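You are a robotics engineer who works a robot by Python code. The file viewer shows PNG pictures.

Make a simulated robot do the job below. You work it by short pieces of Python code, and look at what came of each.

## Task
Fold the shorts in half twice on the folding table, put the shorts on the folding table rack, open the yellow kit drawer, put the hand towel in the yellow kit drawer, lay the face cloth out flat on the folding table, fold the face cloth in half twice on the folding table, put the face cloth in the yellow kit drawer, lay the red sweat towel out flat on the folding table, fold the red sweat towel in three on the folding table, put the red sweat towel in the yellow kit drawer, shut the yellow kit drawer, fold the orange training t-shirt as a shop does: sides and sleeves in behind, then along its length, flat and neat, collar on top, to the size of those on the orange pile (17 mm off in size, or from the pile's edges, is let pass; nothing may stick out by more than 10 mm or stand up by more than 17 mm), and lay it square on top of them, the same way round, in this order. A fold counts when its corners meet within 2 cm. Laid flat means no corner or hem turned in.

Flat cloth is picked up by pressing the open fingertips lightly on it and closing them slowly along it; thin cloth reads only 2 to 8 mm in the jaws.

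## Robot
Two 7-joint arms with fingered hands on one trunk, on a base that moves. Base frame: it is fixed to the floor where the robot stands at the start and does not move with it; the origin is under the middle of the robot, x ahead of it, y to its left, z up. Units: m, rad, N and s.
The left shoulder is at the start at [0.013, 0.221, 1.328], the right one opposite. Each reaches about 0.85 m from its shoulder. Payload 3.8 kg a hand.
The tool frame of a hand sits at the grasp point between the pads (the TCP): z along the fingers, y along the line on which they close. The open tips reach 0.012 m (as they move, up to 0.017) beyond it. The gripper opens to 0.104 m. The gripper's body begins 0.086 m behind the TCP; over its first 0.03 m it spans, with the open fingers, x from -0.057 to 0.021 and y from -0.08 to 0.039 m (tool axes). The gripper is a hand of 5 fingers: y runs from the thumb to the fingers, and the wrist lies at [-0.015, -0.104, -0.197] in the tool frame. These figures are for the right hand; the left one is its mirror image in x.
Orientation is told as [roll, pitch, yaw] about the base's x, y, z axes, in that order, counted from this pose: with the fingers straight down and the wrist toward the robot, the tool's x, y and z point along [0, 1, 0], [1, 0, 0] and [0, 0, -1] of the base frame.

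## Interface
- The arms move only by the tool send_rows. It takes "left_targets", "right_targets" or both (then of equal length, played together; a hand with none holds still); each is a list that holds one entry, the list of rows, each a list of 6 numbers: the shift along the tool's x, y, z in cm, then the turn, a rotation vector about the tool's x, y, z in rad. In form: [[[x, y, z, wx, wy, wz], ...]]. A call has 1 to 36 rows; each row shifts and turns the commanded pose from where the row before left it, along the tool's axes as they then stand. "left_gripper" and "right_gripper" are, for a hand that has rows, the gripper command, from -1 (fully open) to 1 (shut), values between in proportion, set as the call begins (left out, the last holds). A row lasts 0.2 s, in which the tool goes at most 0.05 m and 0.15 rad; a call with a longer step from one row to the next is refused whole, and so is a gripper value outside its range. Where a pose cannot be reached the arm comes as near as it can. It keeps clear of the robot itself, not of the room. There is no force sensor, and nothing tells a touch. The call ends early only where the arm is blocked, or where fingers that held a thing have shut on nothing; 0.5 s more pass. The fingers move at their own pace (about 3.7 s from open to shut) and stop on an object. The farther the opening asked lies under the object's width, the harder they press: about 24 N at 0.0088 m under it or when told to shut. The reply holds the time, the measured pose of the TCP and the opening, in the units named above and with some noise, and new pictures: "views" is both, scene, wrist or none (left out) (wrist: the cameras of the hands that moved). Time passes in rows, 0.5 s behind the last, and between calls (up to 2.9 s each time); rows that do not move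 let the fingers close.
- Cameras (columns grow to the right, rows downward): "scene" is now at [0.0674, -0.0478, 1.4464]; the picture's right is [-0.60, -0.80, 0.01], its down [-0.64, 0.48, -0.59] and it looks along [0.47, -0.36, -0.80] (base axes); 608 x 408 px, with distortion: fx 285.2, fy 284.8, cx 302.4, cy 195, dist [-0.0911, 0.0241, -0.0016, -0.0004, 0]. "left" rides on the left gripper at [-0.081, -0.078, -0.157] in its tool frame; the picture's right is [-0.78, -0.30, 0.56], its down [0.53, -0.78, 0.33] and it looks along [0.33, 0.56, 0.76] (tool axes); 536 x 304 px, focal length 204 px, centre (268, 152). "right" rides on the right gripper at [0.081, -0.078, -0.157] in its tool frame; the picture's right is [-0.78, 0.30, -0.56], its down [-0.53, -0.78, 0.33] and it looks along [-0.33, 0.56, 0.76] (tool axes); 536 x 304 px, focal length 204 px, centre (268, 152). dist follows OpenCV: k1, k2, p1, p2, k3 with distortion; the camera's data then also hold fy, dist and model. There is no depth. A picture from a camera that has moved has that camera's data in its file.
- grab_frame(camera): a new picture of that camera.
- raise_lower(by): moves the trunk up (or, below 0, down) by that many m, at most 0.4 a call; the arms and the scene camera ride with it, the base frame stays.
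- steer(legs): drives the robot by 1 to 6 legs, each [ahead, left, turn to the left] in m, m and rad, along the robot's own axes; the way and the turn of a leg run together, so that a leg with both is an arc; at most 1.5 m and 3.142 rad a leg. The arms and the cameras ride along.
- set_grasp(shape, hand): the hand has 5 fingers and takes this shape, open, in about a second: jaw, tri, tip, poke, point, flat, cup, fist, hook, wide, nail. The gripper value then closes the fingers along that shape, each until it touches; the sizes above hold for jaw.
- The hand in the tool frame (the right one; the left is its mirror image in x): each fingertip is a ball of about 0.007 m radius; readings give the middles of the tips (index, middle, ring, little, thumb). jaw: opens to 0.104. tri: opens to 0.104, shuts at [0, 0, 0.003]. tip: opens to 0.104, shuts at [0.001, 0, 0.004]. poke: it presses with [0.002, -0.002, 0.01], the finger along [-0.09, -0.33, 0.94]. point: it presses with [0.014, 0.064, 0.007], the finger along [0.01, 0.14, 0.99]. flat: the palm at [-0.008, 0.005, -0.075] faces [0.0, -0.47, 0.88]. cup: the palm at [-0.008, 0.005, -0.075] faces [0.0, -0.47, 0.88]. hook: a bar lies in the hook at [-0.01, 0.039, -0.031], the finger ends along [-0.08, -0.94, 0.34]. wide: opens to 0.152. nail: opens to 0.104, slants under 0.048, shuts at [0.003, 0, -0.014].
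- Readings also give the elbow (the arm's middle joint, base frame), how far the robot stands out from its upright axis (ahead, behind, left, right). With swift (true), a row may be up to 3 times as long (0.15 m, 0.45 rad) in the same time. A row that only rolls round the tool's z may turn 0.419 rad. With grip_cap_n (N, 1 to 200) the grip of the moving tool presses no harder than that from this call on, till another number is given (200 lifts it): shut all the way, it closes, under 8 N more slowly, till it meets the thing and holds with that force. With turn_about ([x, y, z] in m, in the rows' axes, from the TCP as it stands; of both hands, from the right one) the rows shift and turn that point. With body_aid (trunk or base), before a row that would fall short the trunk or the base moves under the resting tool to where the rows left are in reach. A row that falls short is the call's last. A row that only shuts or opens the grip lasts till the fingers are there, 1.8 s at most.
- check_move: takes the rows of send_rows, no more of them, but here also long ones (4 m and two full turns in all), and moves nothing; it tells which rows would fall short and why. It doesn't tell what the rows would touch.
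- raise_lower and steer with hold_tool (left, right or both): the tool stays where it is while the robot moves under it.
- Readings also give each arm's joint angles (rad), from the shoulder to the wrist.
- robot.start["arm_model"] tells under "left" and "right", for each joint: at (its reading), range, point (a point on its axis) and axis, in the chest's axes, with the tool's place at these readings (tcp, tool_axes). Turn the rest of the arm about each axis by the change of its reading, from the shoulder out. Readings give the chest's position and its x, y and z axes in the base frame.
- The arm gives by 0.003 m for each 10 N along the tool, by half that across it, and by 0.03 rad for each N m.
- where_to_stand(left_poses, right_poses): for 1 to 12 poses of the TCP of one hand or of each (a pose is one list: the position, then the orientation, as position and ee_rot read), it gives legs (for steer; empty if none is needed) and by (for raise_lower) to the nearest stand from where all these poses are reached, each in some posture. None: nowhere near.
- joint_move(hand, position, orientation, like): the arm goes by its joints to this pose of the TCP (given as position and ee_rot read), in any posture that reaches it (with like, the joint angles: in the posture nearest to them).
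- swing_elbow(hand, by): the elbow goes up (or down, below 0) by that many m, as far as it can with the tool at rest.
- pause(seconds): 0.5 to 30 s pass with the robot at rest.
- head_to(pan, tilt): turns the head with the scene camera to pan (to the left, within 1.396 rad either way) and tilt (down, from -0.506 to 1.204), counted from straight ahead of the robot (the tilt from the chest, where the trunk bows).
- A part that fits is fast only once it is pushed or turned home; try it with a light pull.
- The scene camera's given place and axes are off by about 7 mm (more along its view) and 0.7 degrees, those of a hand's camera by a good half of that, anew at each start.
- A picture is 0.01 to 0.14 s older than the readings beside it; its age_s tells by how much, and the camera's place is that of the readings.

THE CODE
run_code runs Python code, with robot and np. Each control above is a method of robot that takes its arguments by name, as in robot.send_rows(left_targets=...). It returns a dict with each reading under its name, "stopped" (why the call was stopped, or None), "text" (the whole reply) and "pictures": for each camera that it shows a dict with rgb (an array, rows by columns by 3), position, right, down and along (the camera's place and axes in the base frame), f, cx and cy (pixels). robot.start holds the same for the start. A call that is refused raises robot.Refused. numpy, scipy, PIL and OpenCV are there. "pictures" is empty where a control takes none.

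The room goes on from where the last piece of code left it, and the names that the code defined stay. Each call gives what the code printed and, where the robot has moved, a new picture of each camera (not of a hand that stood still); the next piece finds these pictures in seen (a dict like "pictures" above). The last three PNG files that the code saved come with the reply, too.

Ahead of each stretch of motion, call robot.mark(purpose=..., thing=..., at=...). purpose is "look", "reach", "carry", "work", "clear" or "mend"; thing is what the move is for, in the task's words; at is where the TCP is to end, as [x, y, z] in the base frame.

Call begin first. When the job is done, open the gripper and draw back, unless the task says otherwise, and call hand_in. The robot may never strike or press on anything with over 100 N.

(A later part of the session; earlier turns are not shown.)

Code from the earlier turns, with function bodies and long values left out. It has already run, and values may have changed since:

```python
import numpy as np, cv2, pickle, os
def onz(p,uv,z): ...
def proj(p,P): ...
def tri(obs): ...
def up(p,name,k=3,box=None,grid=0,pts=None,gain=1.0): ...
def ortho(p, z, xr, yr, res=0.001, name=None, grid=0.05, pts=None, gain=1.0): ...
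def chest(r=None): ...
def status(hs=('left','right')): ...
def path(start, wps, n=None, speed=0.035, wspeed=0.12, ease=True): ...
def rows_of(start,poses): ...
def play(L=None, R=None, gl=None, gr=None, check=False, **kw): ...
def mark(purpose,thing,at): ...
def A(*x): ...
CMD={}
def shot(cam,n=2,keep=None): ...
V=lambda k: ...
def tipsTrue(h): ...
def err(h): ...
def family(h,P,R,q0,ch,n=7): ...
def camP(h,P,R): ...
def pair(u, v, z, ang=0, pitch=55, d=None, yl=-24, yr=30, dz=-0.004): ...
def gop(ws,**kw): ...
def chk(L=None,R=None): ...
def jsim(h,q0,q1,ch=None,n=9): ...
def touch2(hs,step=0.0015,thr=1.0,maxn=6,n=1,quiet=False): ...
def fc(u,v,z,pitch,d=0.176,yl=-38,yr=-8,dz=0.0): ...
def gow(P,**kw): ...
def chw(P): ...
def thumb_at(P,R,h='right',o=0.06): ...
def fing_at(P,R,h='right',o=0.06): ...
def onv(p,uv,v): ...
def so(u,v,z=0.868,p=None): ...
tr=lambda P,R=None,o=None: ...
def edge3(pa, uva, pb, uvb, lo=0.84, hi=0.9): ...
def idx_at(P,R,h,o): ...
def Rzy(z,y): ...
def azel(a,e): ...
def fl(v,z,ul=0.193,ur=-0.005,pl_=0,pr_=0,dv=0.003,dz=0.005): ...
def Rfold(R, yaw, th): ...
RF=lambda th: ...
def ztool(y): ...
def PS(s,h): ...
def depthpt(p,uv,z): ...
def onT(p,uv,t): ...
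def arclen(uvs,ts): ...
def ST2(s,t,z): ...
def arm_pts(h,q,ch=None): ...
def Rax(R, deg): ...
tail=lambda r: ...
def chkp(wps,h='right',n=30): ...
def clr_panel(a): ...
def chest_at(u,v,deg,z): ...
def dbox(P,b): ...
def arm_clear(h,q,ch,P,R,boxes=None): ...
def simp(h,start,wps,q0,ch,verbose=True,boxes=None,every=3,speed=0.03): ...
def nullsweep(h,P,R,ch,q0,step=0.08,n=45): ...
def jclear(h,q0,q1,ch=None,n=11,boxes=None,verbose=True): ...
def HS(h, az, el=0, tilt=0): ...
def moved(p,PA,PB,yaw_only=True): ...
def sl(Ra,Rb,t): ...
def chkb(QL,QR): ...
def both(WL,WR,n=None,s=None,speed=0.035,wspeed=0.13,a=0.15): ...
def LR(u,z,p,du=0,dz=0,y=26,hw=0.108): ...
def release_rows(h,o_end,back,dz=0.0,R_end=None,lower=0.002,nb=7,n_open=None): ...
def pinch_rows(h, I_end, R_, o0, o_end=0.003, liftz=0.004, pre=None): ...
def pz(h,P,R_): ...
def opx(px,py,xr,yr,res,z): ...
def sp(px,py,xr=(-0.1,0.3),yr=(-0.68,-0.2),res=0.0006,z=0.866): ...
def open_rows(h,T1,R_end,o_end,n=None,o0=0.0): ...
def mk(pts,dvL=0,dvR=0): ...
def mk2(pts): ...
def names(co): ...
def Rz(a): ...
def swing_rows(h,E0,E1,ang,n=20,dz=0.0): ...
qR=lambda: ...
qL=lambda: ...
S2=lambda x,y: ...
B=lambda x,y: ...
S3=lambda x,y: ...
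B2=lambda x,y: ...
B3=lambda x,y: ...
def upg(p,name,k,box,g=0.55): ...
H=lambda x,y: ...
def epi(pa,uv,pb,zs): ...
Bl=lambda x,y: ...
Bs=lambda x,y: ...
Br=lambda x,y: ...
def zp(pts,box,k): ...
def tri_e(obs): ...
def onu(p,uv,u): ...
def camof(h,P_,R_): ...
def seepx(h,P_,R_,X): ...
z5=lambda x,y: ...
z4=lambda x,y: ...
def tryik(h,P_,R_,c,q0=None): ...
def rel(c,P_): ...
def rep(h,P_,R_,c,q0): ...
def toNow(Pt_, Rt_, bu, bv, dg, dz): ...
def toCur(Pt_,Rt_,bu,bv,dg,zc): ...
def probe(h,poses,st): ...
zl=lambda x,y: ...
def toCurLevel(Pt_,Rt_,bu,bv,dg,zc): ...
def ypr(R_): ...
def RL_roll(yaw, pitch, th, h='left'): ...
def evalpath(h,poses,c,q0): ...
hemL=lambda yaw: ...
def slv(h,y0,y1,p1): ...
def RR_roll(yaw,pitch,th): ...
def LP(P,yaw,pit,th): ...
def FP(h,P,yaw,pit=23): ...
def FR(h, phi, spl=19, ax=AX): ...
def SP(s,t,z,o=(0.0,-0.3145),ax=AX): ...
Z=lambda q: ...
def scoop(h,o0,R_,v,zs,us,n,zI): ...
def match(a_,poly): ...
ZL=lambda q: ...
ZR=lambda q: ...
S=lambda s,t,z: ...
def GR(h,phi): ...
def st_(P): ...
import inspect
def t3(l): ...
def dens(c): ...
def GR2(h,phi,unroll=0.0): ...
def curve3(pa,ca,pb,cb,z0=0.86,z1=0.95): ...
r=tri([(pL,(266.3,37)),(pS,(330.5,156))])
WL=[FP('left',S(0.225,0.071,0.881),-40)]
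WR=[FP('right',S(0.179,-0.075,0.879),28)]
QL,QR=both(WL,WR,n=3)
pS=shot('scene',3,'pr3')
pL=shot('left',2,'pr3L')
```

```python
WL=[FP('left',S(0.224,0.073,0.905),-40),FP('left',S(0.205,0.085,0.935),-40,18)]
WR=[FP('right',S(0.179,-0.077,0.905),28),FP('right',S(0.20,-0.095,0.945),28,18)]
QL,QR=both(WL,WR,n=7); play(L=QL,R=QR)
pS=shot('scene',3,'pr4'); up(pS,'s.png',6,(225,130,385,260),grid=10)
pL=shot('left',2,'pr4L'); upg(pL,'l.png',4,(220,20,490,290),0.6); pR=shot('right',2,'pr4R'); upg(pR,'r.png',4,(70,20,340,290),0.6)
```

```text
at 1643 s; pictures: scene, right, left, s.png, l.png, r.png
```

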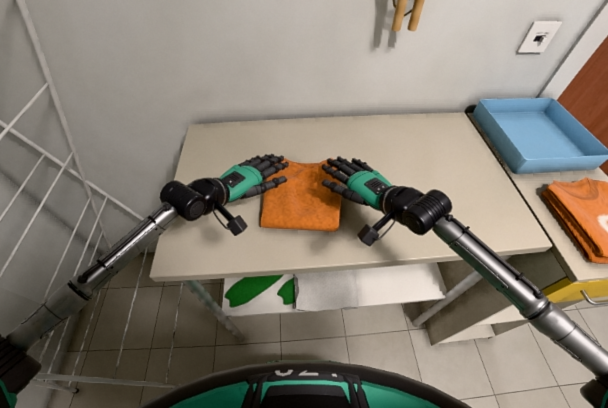

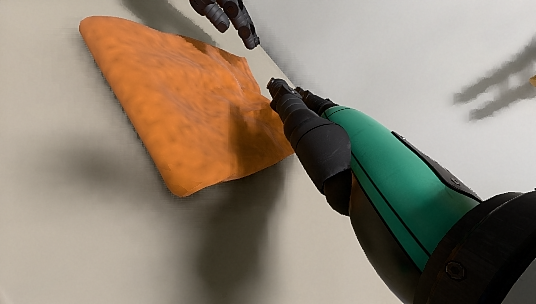

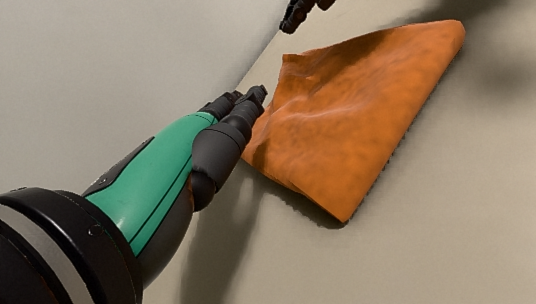

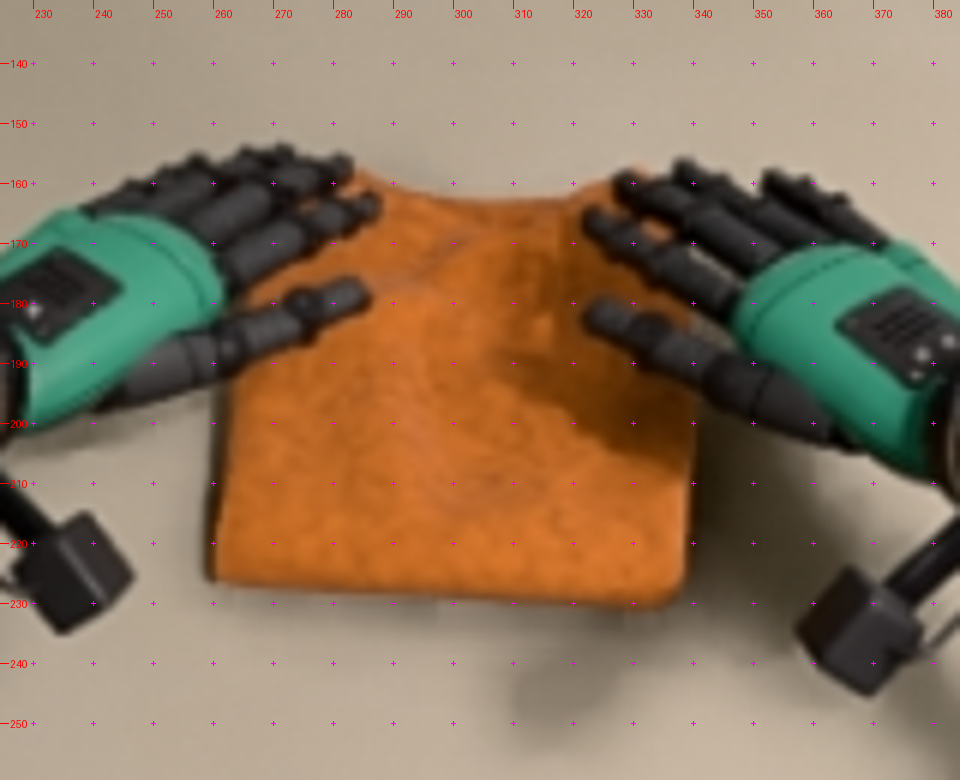

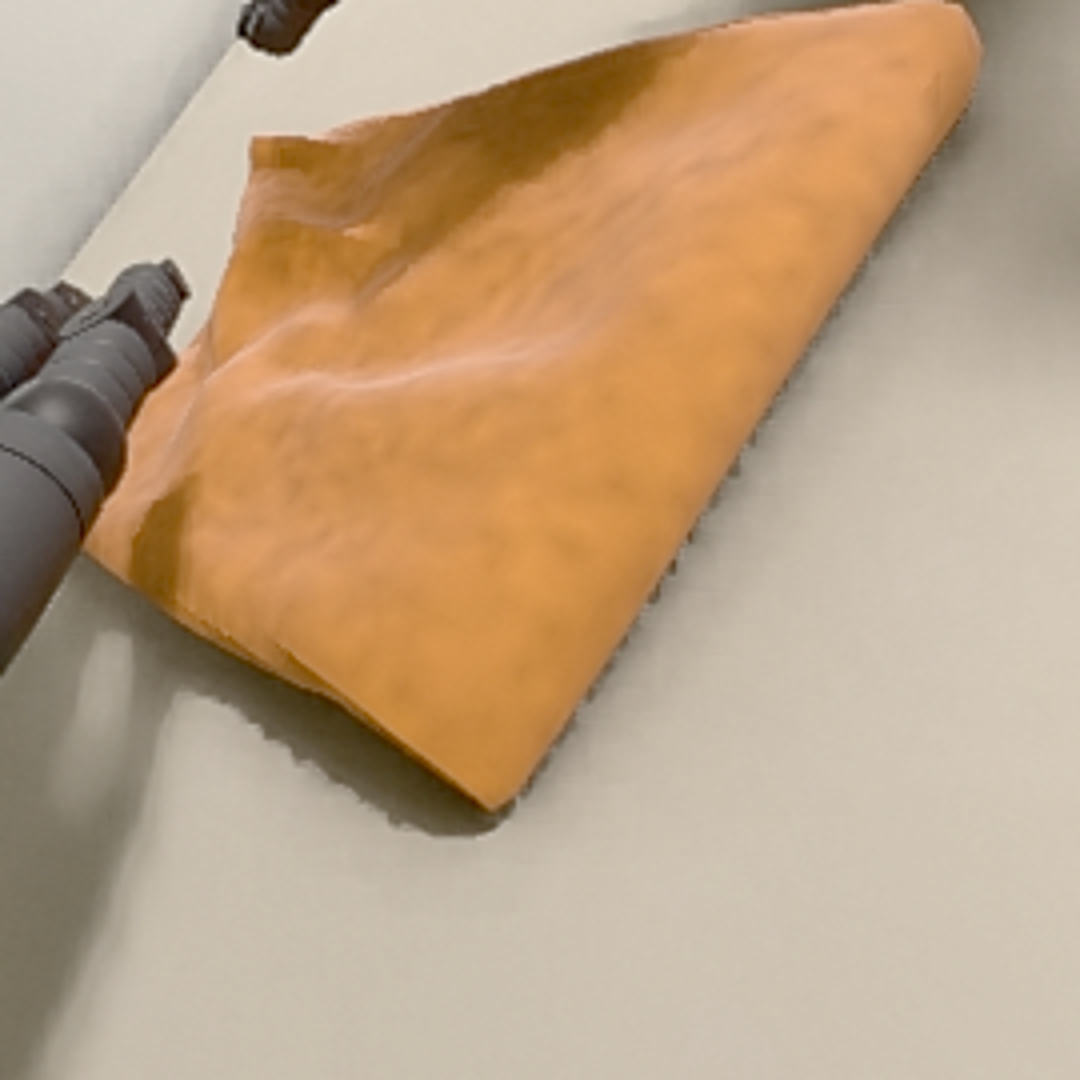

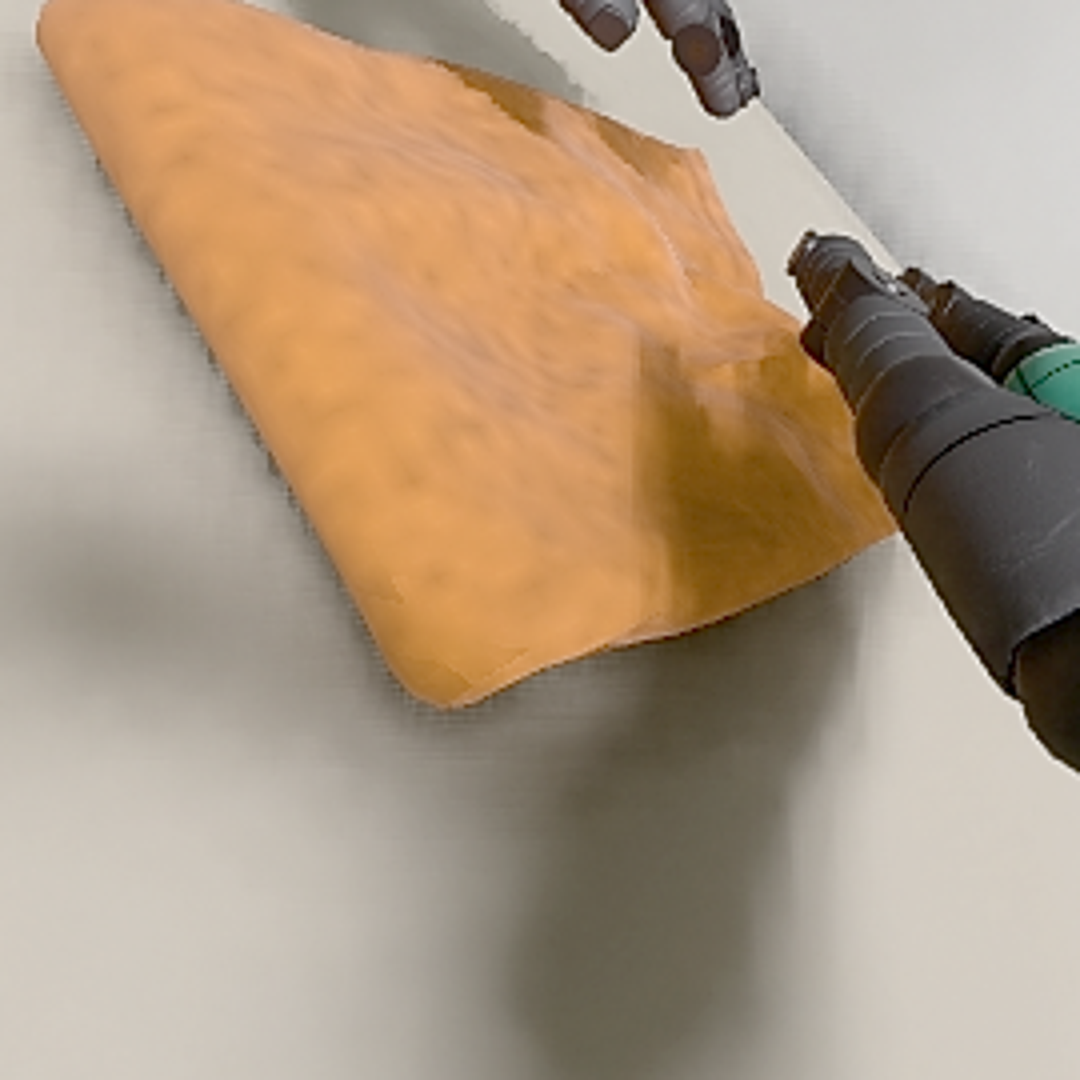

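```python
WL=[FP('left',S(0.212,0.074,0.915),-40),FP('left',S(0.212,0.073,0.897),-40),FP('left',S(0.212,0.072,0.8865),-40),FP('left',S(0.221,0.071,0.8865),-40),FP('left',S(0.221,0.071,0.879),-40)]
WR=[FP('right',S(0.244,-0.086,0.92),28),FP('right',S(0.243,-0.077,0.895),28),FP('right',S(0.242,-0.076,0.879),28),FP('right',S(0.242,-0.076,0.878),28),FP('right',S(0.242,-0.076,0.877),28)]
QL,QR=both(WL,WR,n=18,s=np.array([0,0.28,0.48,0.64,0.84,1.0]))
if chkb(QL,QR):
    play(L=QL,R=QR); print(err('left'),err('right'))
    pS=shot('scene',3,'pr5'); up(pS,'s.png',6,(225,130,385,260),grid=10)
    pL=shot('left',2,'pr5L'); upg(pL,'l.png',4,(220,0,490,240),0.6)
```

```text
left max step 0.71 0.02
right max step 1.58 0.02
['every row is in reach']
[-0.2  0.3  1.4] [-0.8  0.   2. ]
at 1647 s; pictures: scene, right, left, s.png, l.png
```

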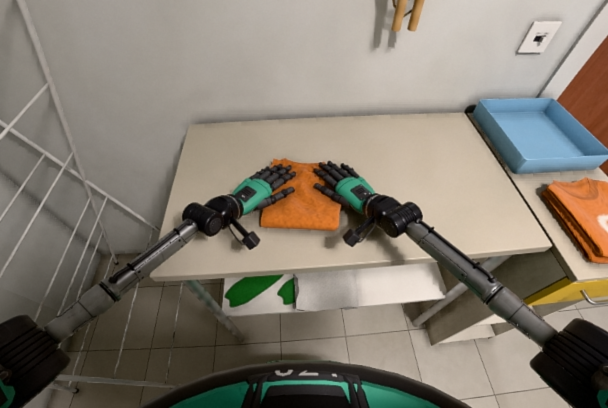

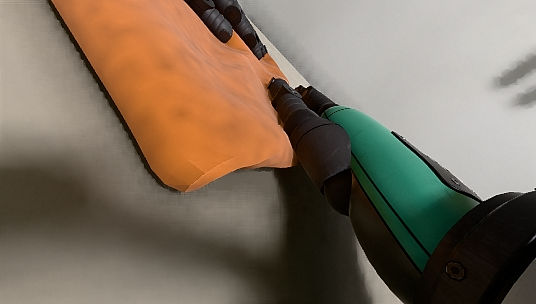

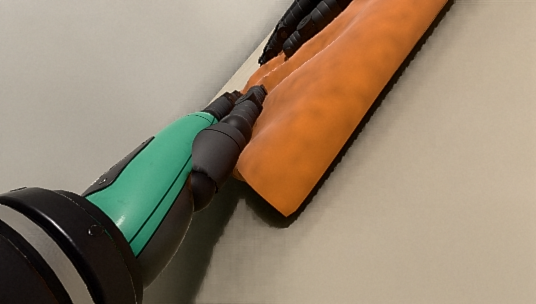

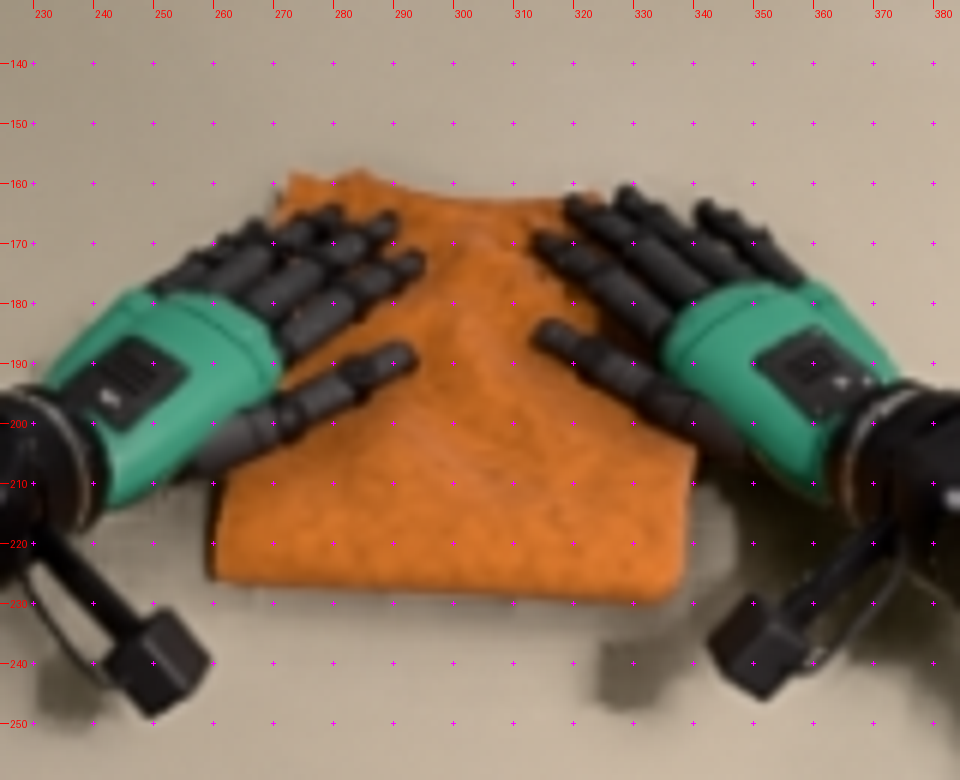

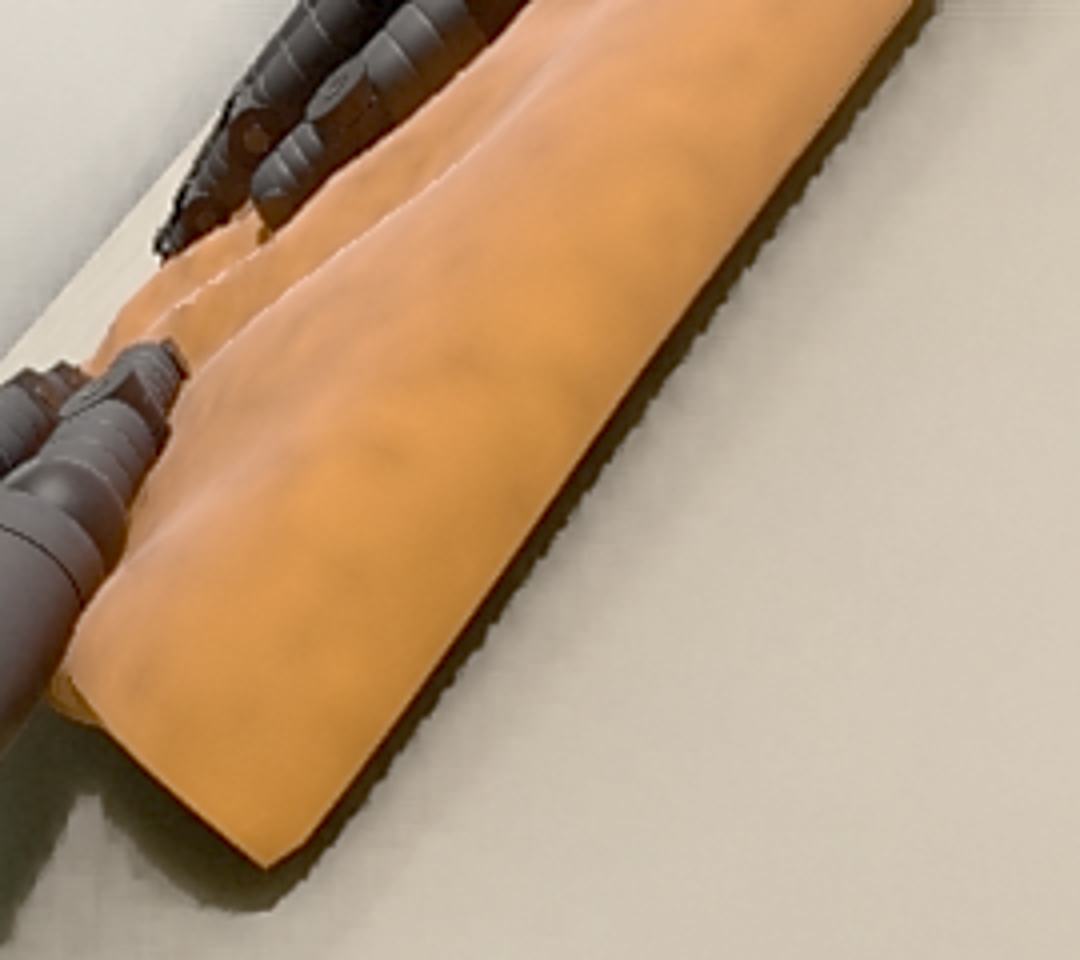

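```python
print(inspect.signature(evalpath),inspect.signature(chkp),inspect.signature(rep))
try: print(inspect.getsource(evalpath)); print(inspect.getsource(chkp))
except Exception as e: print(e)
C0=S(0.198,-0.002,0.878); print(C0)
def PH(C,yaw,pit=25,back=0.008,h='right'):
    d=A(np.cos(np.radians(yaw)),np.sin(np.radians(yaw)),0); return FP(h,A(*C)-back*d,yaw,pit)
for y0,y1 in ((115,-65),(105,-50),(100,0)):
    W=[FP('right',S(0.24,-0.085,0.92),28),PH(C0+A(0,0,0.05),70),PH(C0+A(0,0,0.03),y0),PH(C0,y0)]+[PH(C0+A(-0.04,-0.05,0)*f_,y0+(y1-y0)*f_) for f_ in np.linspace(0.125,1,8)]
    rw=rows_of(CMD['right'],W); t=robot.check_move(right_targets=[rw.tolist()])['text']; print(y0,y1,[l for l in t.split('\n') if 'fingertips' not in l])
```

```text
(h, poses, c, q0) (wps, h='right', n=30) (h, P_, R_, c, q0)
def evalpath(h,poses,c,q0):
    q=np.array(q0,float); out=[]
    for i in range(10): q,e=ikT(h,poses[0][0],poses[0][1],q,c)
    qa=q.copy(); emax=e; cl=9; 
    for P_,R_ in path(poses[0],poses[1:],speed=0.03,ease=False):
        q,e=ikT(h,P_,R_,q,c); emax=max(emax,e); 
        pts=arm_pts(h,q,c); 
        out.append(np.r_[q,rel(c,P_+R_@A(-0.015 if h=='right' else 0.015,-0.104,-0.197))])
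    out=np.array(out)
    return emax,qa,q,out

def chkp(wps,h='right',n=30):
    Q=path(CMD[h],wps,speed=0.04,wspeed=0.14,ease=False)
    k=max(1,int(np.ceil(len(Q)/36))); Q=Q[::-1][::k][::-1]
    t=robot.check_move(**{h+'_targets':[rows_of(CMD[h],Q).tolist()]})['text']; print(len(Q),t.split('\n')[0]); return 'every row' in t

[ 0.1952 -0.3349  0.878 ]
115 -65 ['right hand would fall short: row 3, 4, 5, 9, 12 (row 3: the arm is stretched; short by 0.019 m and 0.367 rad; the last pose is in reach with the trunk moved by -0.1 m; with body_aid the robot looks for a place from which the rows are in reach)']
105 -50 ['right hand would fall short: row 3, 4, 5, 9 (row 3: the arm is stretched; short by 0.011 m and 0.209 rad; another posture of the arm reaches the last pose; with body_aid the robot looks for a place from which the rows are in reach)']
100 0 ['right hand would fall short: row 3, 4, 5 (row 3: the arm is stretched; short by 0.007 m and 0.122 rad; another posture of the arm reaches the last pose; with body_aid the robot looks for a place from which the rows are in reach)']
at 1647 s; pictures: scene
```

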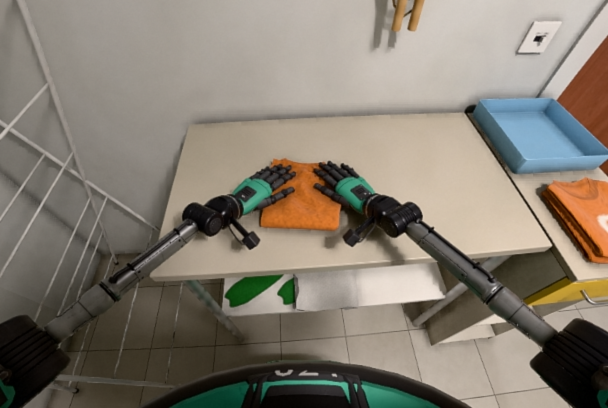

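```python
for y0,y1 in ((88,-12),(84,-10),(80,-10)):
    W=[FP('right',S(0.24,-0.085,0.92),28),PH(C0+A(0,0,0.05),60),PH(C0+A(0,0,0.03),y0),PH(C0,y0)]+[PH(C0+A(-0.035,-0.04,0)*f_,y0+(y1-y0)*f_) for f_ in np.linspace(0.125,1,8)]
    rw=rows_of(CMD['right'],W); t=robot.check_move(right_targets=[rw.tolist()])['text']; print(y0,y1,[l for l in t.split('\n') if 'fingertips' not in l])
    e,qa,q,out=evalpath('right',W[3:],chest(),qR()) if False else (0,0,0,0)
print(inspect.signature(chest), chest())
```

```text
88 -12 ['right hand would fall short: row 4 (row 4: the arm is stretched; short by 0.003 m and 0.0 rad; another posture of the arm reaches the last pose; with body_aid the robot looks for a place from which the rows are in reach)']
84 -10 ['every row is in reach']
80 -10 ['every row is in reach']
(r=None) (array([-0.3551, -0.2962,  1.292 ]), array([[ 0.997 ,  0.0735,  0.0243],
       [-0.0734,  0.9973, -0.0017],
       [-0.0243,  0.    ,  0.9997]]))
at 1647 s; pictures: scene
```

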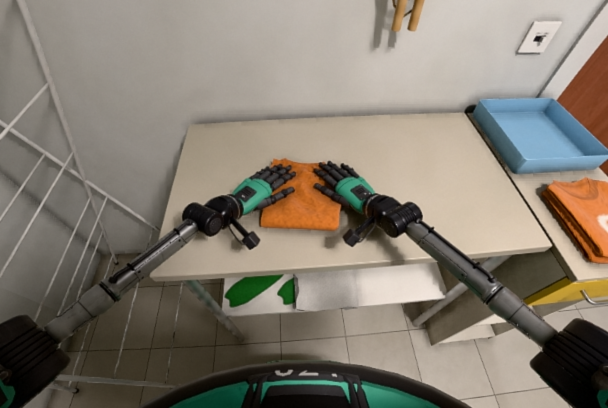

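```python
WL=[FP('left',S(0.221,0.074,0.90),-40),FP('left',S(0.18,0.15,0.945),-28,20),FP('left',A(0.14,-0.10,0.955),-15,20)]
WR=[FP('right',S(0.241,-0.078,0.90),28),FP('right',S(0.225,-0.125,0.945),50,21),PH(C0+A(-0.005,-0.125,0.06),78,22)]
QL,QR=both(WL,WR,n=12)
if chkb(QL,QR):
    mark('reach','orange training t-shirt',C0)
    play(L=QL,R=QR); status()
    pS=shot('scene',3,'pk0'); ortho(pS,0.88,(0.03,0.36),(-0.47,-0.19),0.0004,'s.png',0.02)
    pL=shot('left',2,'pk0L'); pR=shot('right',2,'pk0R'); upg(pL,'l.png',3,(220,0,536,250),0.6); upg(pR,'r.png',4,(130,0,400,250),0.6)
```

```text
left max step 2.7 0.053
right max step 2.4 0.094
['every row is in reach']
t 1649.6 base [-0.3327 -0.2967 -0.0745] chest [-0.3542 -0.2963  1.292 ] trunk [-0.363, 0.094] out [0.58, 0.36, 0.46, 0.45]
  left [ 0.1006 -0.1017  0.8923] err [-0.055   0.5746 -0.3966] mm [-0.003  0.001 -0.006] open 0.096 q [-0.389, 0.599, -0.094, 2.145, 0.234, -0.635, 0.318] elb [-0.3564  0.088   1.0569]
  right [ 0.1664 -0.5007  0.8699] err [-0.3153 -0.1555 -0.0572] mm [ 0.002 -0.     0.002] open 0.096 q [0.73, 0.637, -0.857, 1.007, 2.042, -1.15, -1.634] elb [-0.1675 -0.6882  1.1148]
at 1650 s; pictures: scene, right, left, s.png, l.png, r.png
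```

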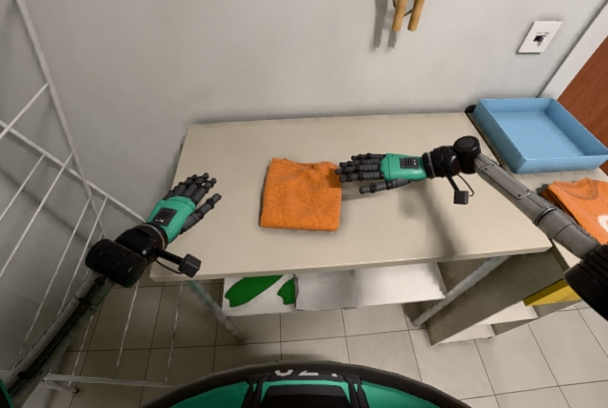

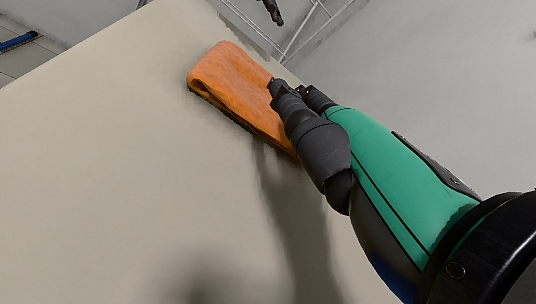

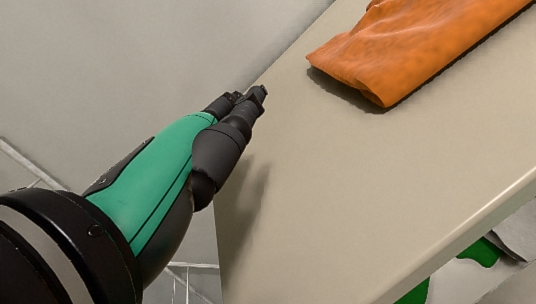

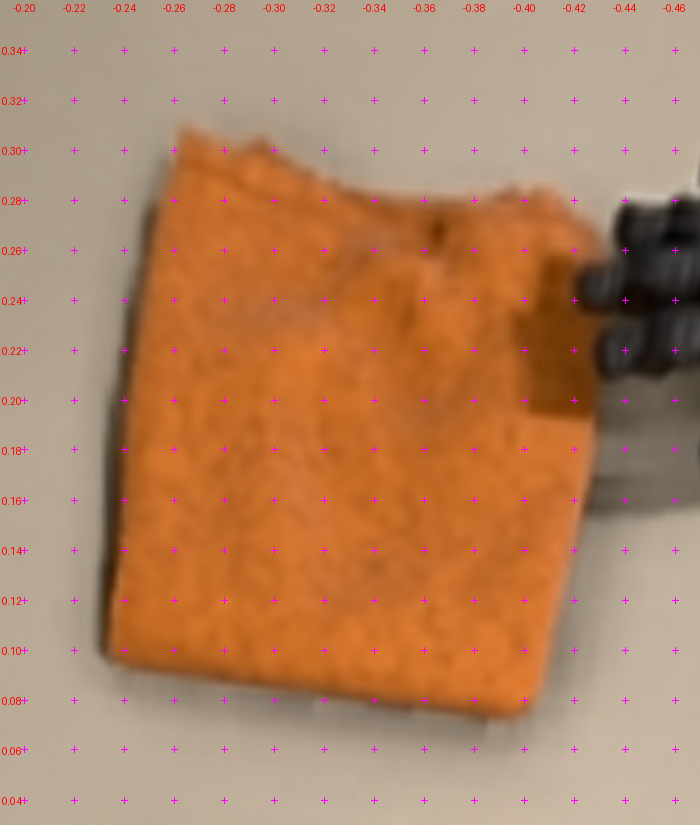

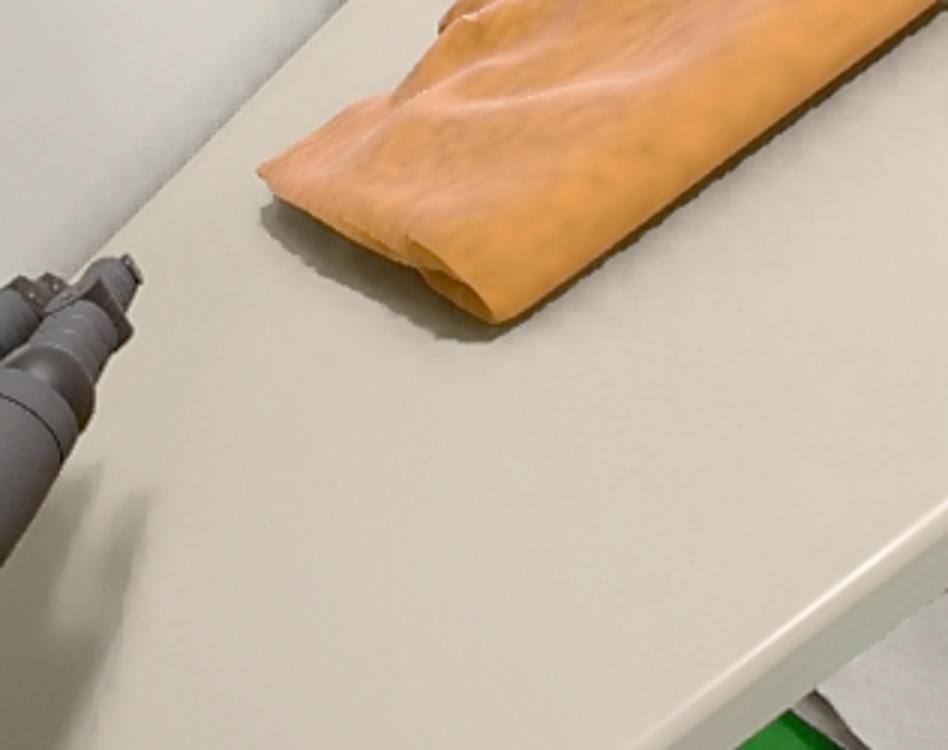

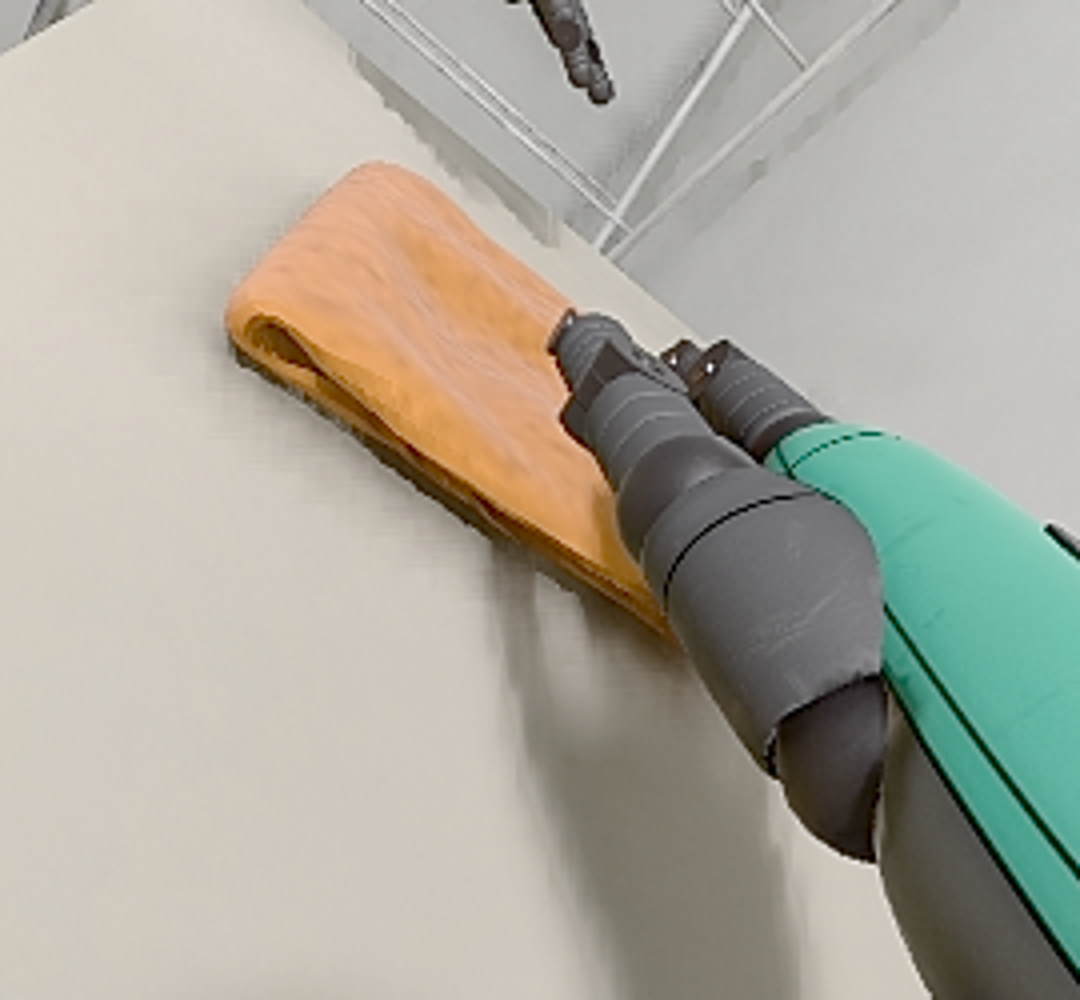

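```python
C0=A(0.190,-0.335,0.878)
Q=path(CMD['right'],[PH(C0+A(0,-0.02,0.045),82,24),PH(C0+A(0,0,0.018),82),PH(C0+A(0,0,0.001),82)],n=10)
play(R=Q); print(err('right'))
touch2(['right'],0.002,1.6,4)
print(err('right'),tipsTrue('right'))
pS=shot('scene',3,'sw0'); up(pS,'s.png',5,(235,130,415,260),grid=10)
```

```text
[-0.4  0.3  1.7]
[('r', np.float64(0.8077), np.float64(2.4))]
[('r', np.float64(0.8057), np.float64(3.8))]
[0.3 0.8 3.8] [[ 0.1715 -0.2964  0.8763]
 [ 0.1961 -0.2876  0.8765]
 [ 0.2162 -0.3015  0.8745]
 [ 0.2354 -0.3293  0.8785]
 [ 0.1379 -0.3369  0.8782]]
at 1654 s; pictures: scene, right, s.png
```

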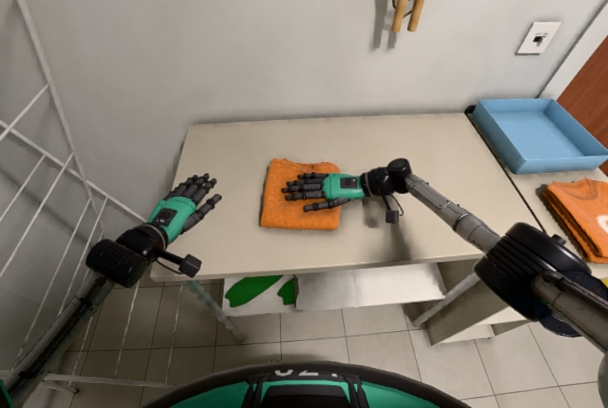

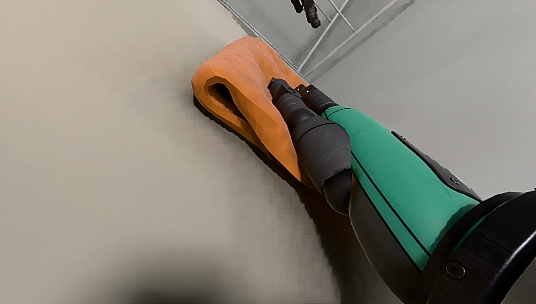

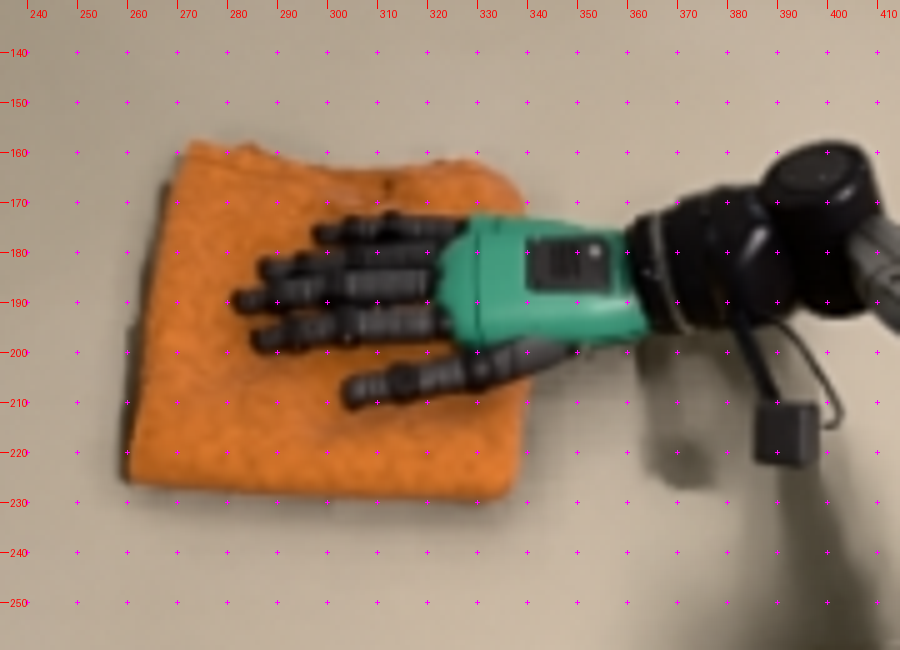

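```python
Cz=A(0.190,-0.335,0.8755)
def stroke(Ca,Cb,ya,yb,n,h='right',pit=25):
    out=[]
    for k in range(1,n+1):
        t=k/n; a=0.2; t=(t*t/(2*a) if t<a else (1-a-(1-t)**2/(2*a) if t>1-a else t-a/2))/(1-a)
        out.append(PH(Ca+(Cb-Ca)*t,ya+(yb-ya)*t,pit,h=h))
    return out
C1=Cz+A(-0.013,-0.015,0)
mark('work','orange training t-shirt',C1)
play(R=stroke(Cz,C1,82,47,9)); print(err('right'))
pS=shot('scene',3,'sw1'); up(pS,'s.png',5,(235,130,415,270),grid=10)
pL=shot('left',2,'sw1L'); pR=shot('right',2,'sw1R'); upg(pL,'l.png',3,(260,0,536,180),0.6); upg(pR,'r.png',4,(150,0,380,220),0.6)
```

```text
[-0.2  1.2  4.8]
at 1657 s; pictures: scene, right, s.png, l.png, r.png
```

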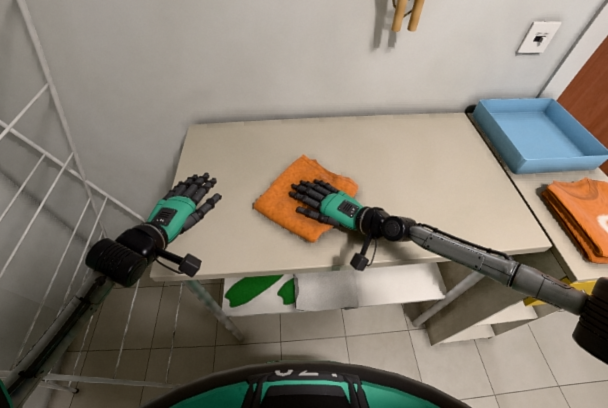

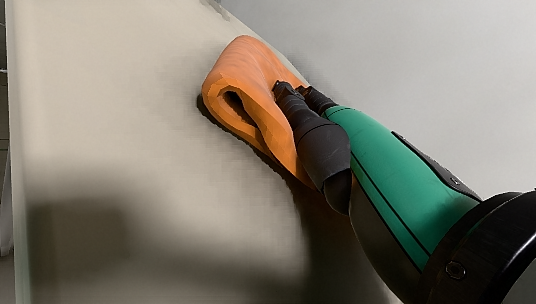

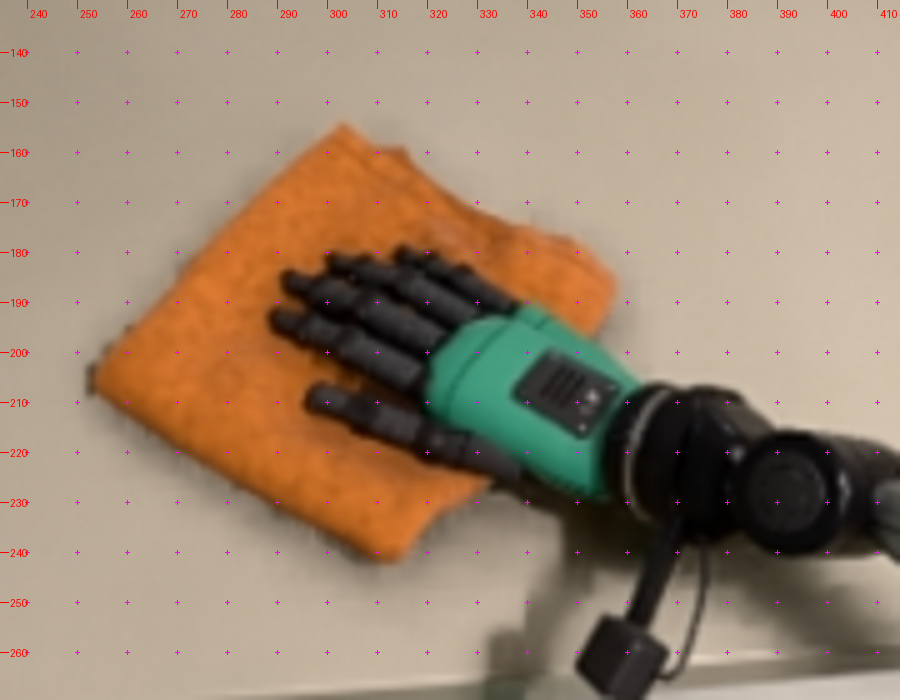

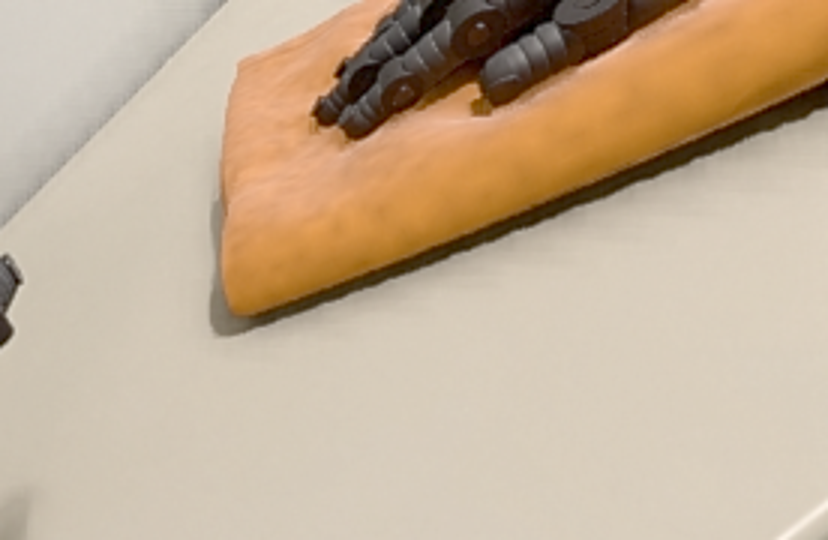

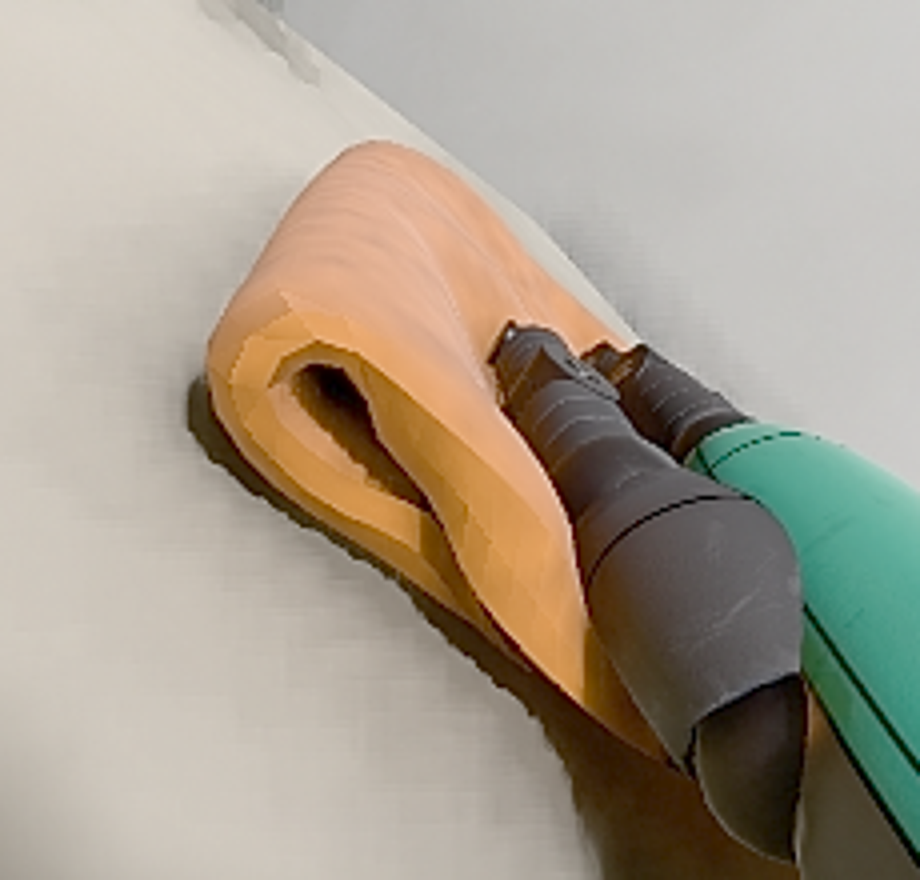

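```python
from PIL import Image, ImageDraw
def orot(p,C,ang,z=0.88,half=(0.15,0.13),res=0.0004,name='s.png',grid=0.02,gam=0.8):
    import cv2
    a=np.radians(ang); ss=np.arange(half[0],-half[0],-res); tt=np.arange(half[1],-half[1],-res)
    Sg,Tg=np.meshgrid(ss,tt,indexing='ij')
    P=np.stack([C[0]+Sg*np.cos(a)-Tg*np.sin(a),C[1]+Sg*np.sin(a)+Tg*np.cos(a),np.full_like(Sg,z)],-1).reshape(-1,3)
    uv=np.array(proj(p,P)).reshape(-1,2).astype(np.float32).reshape(len(ss),len(tt),2)
    im=cv2.remap(p['rgb'],uv[...,0]-PXO,uv[...,1]-PXO,cv2.INTER_CUBIC); im=(255*(im/255.0)**gam).astype(np.uint8)
    I=Image.fromarray(im); d=ImageDraw.Draw(I)
    for s_ in np.arange(-0.2,0.201,grid):
        for t_ in np.arange(-0.2,0.201,grid):
            x=(half[1]-t_)/res; y=(half[0]-s_)/res; d.line([x-2,y,x+2,y],fill=(255,0,255)); d.line([x,y-2,x,y+2],fill=(255,0,255))
        d.text((2,(half[0]-s_)/res-5),'%.2f'%s_,fill=(255,0,0)); d.text(((half[1]-s_)/res-12,2),'%.2f'%s_,fill=(255,0,0))
    if name: I.save(name)
    return I
PXO=0.0
I1=orot(V('pk0'),(0.190,-0.335),-8,name=None); I2=orot(V('sw0'),(0.190,-0.335),-8,name=None); I3=orot(V('sw1'),C1,-8-33,name=None)
W_=Image.new('RGB',(I1.width*3,I1.height)); [W_.paste(I,(k*I1.width,0)) for k,I in enumerate((I1,I2,I3))]; W_.save('s.png')
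```

```text
at 1657 s; pictures: s.png
```

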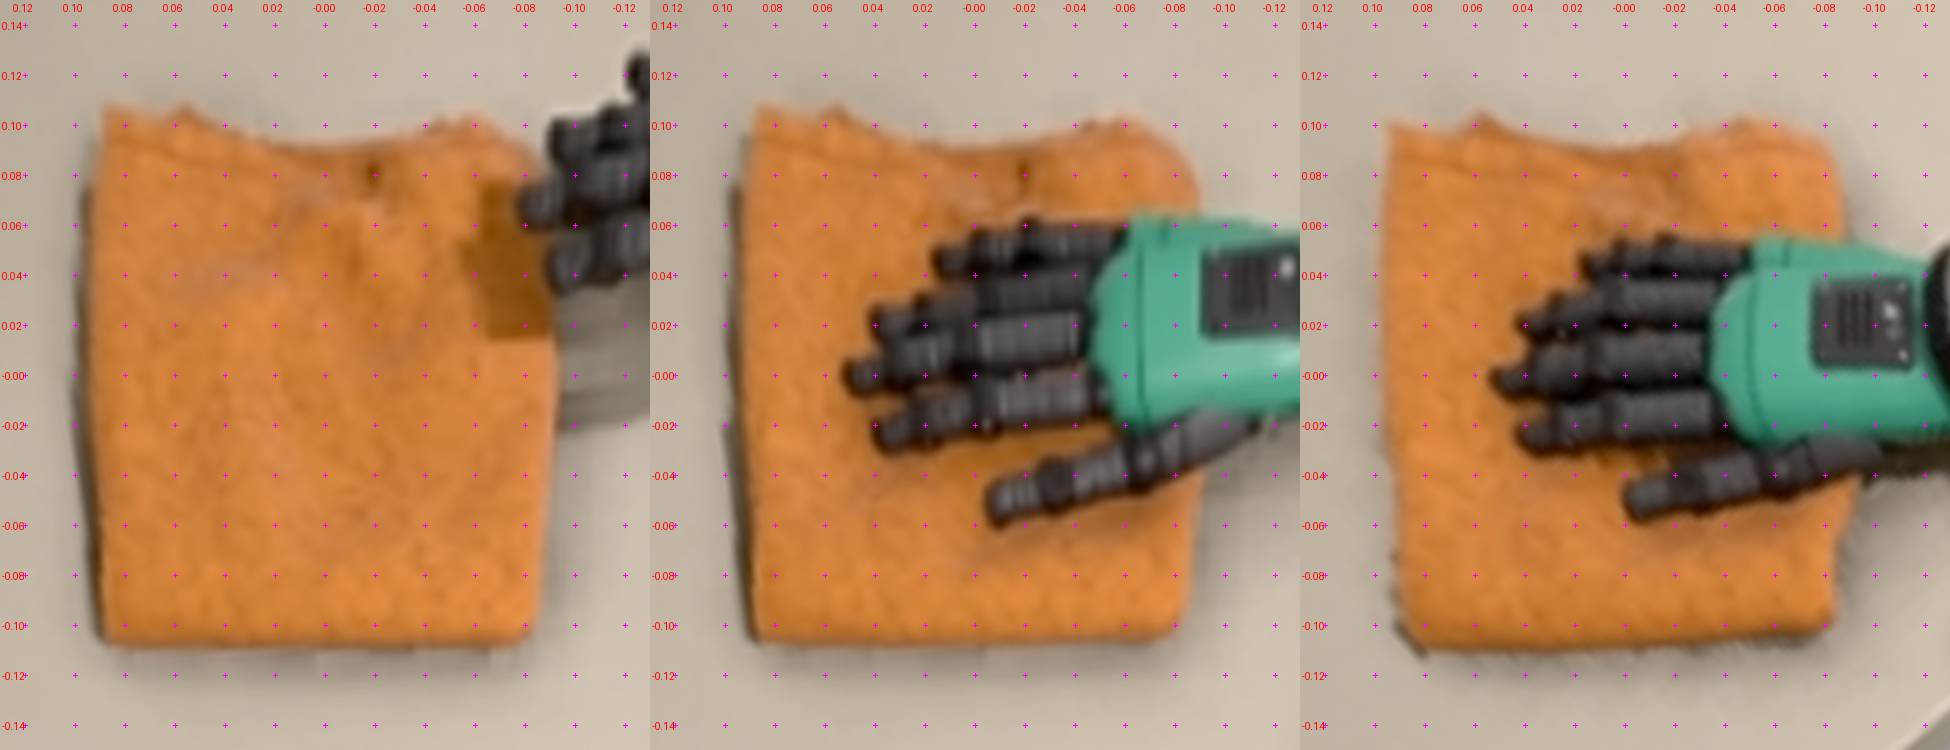

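```python
C2=A(0.152,-0.372,0.8762)
Q=stroke(C1,C2,47,-12,13)
if chkp(Q[::3]+[Q[-1]]):
    play(R=Q); print(err('right')); status()
    pS=shot('scene',3,'sw2'); up(pS,'s.png',5,(235,150,415,290),grid=10)
    orot(pS,C2,-98,name='l.png')
    pR=shot('right',2,'sw2R'); upg(pR,'r.png',4,(150,0,380,220),0.6)
```

```text
8 every row is in reach
[0.3 0.3 2.8]
t 1661.0 base [-0.3327 -0.2967 -0.0745] chest [-0.3549 -0.2958  1.2925] trunk [-0.363, 0.094] out [0.54, 0.36, 0.46, 0.37]
  left [ 0.1007 -0.1016  0.8924] err [ 0.0605  0.6562 -0.2966] mm [-0.001  0.    -0.006] open 0.096 q [-0.386, 0.599, -0.096, 2.142, 0.234, -0.635, 0.316] elb [-0.3563  0.088   1.0571]
  right [ 0.1126 -0.3504  0.8101] err [0.3478 0.2768 2.8327] mm [-0.005 -0.017  0.006] open 0.0 q [0.443, 0.37, -1.33, 1.585, 2.51, 1.262, -1.487] elb [-0.2154 -0.607   1.0361]
at 1662 s; pictures: scene, right, s.png, l.png, r.png
```

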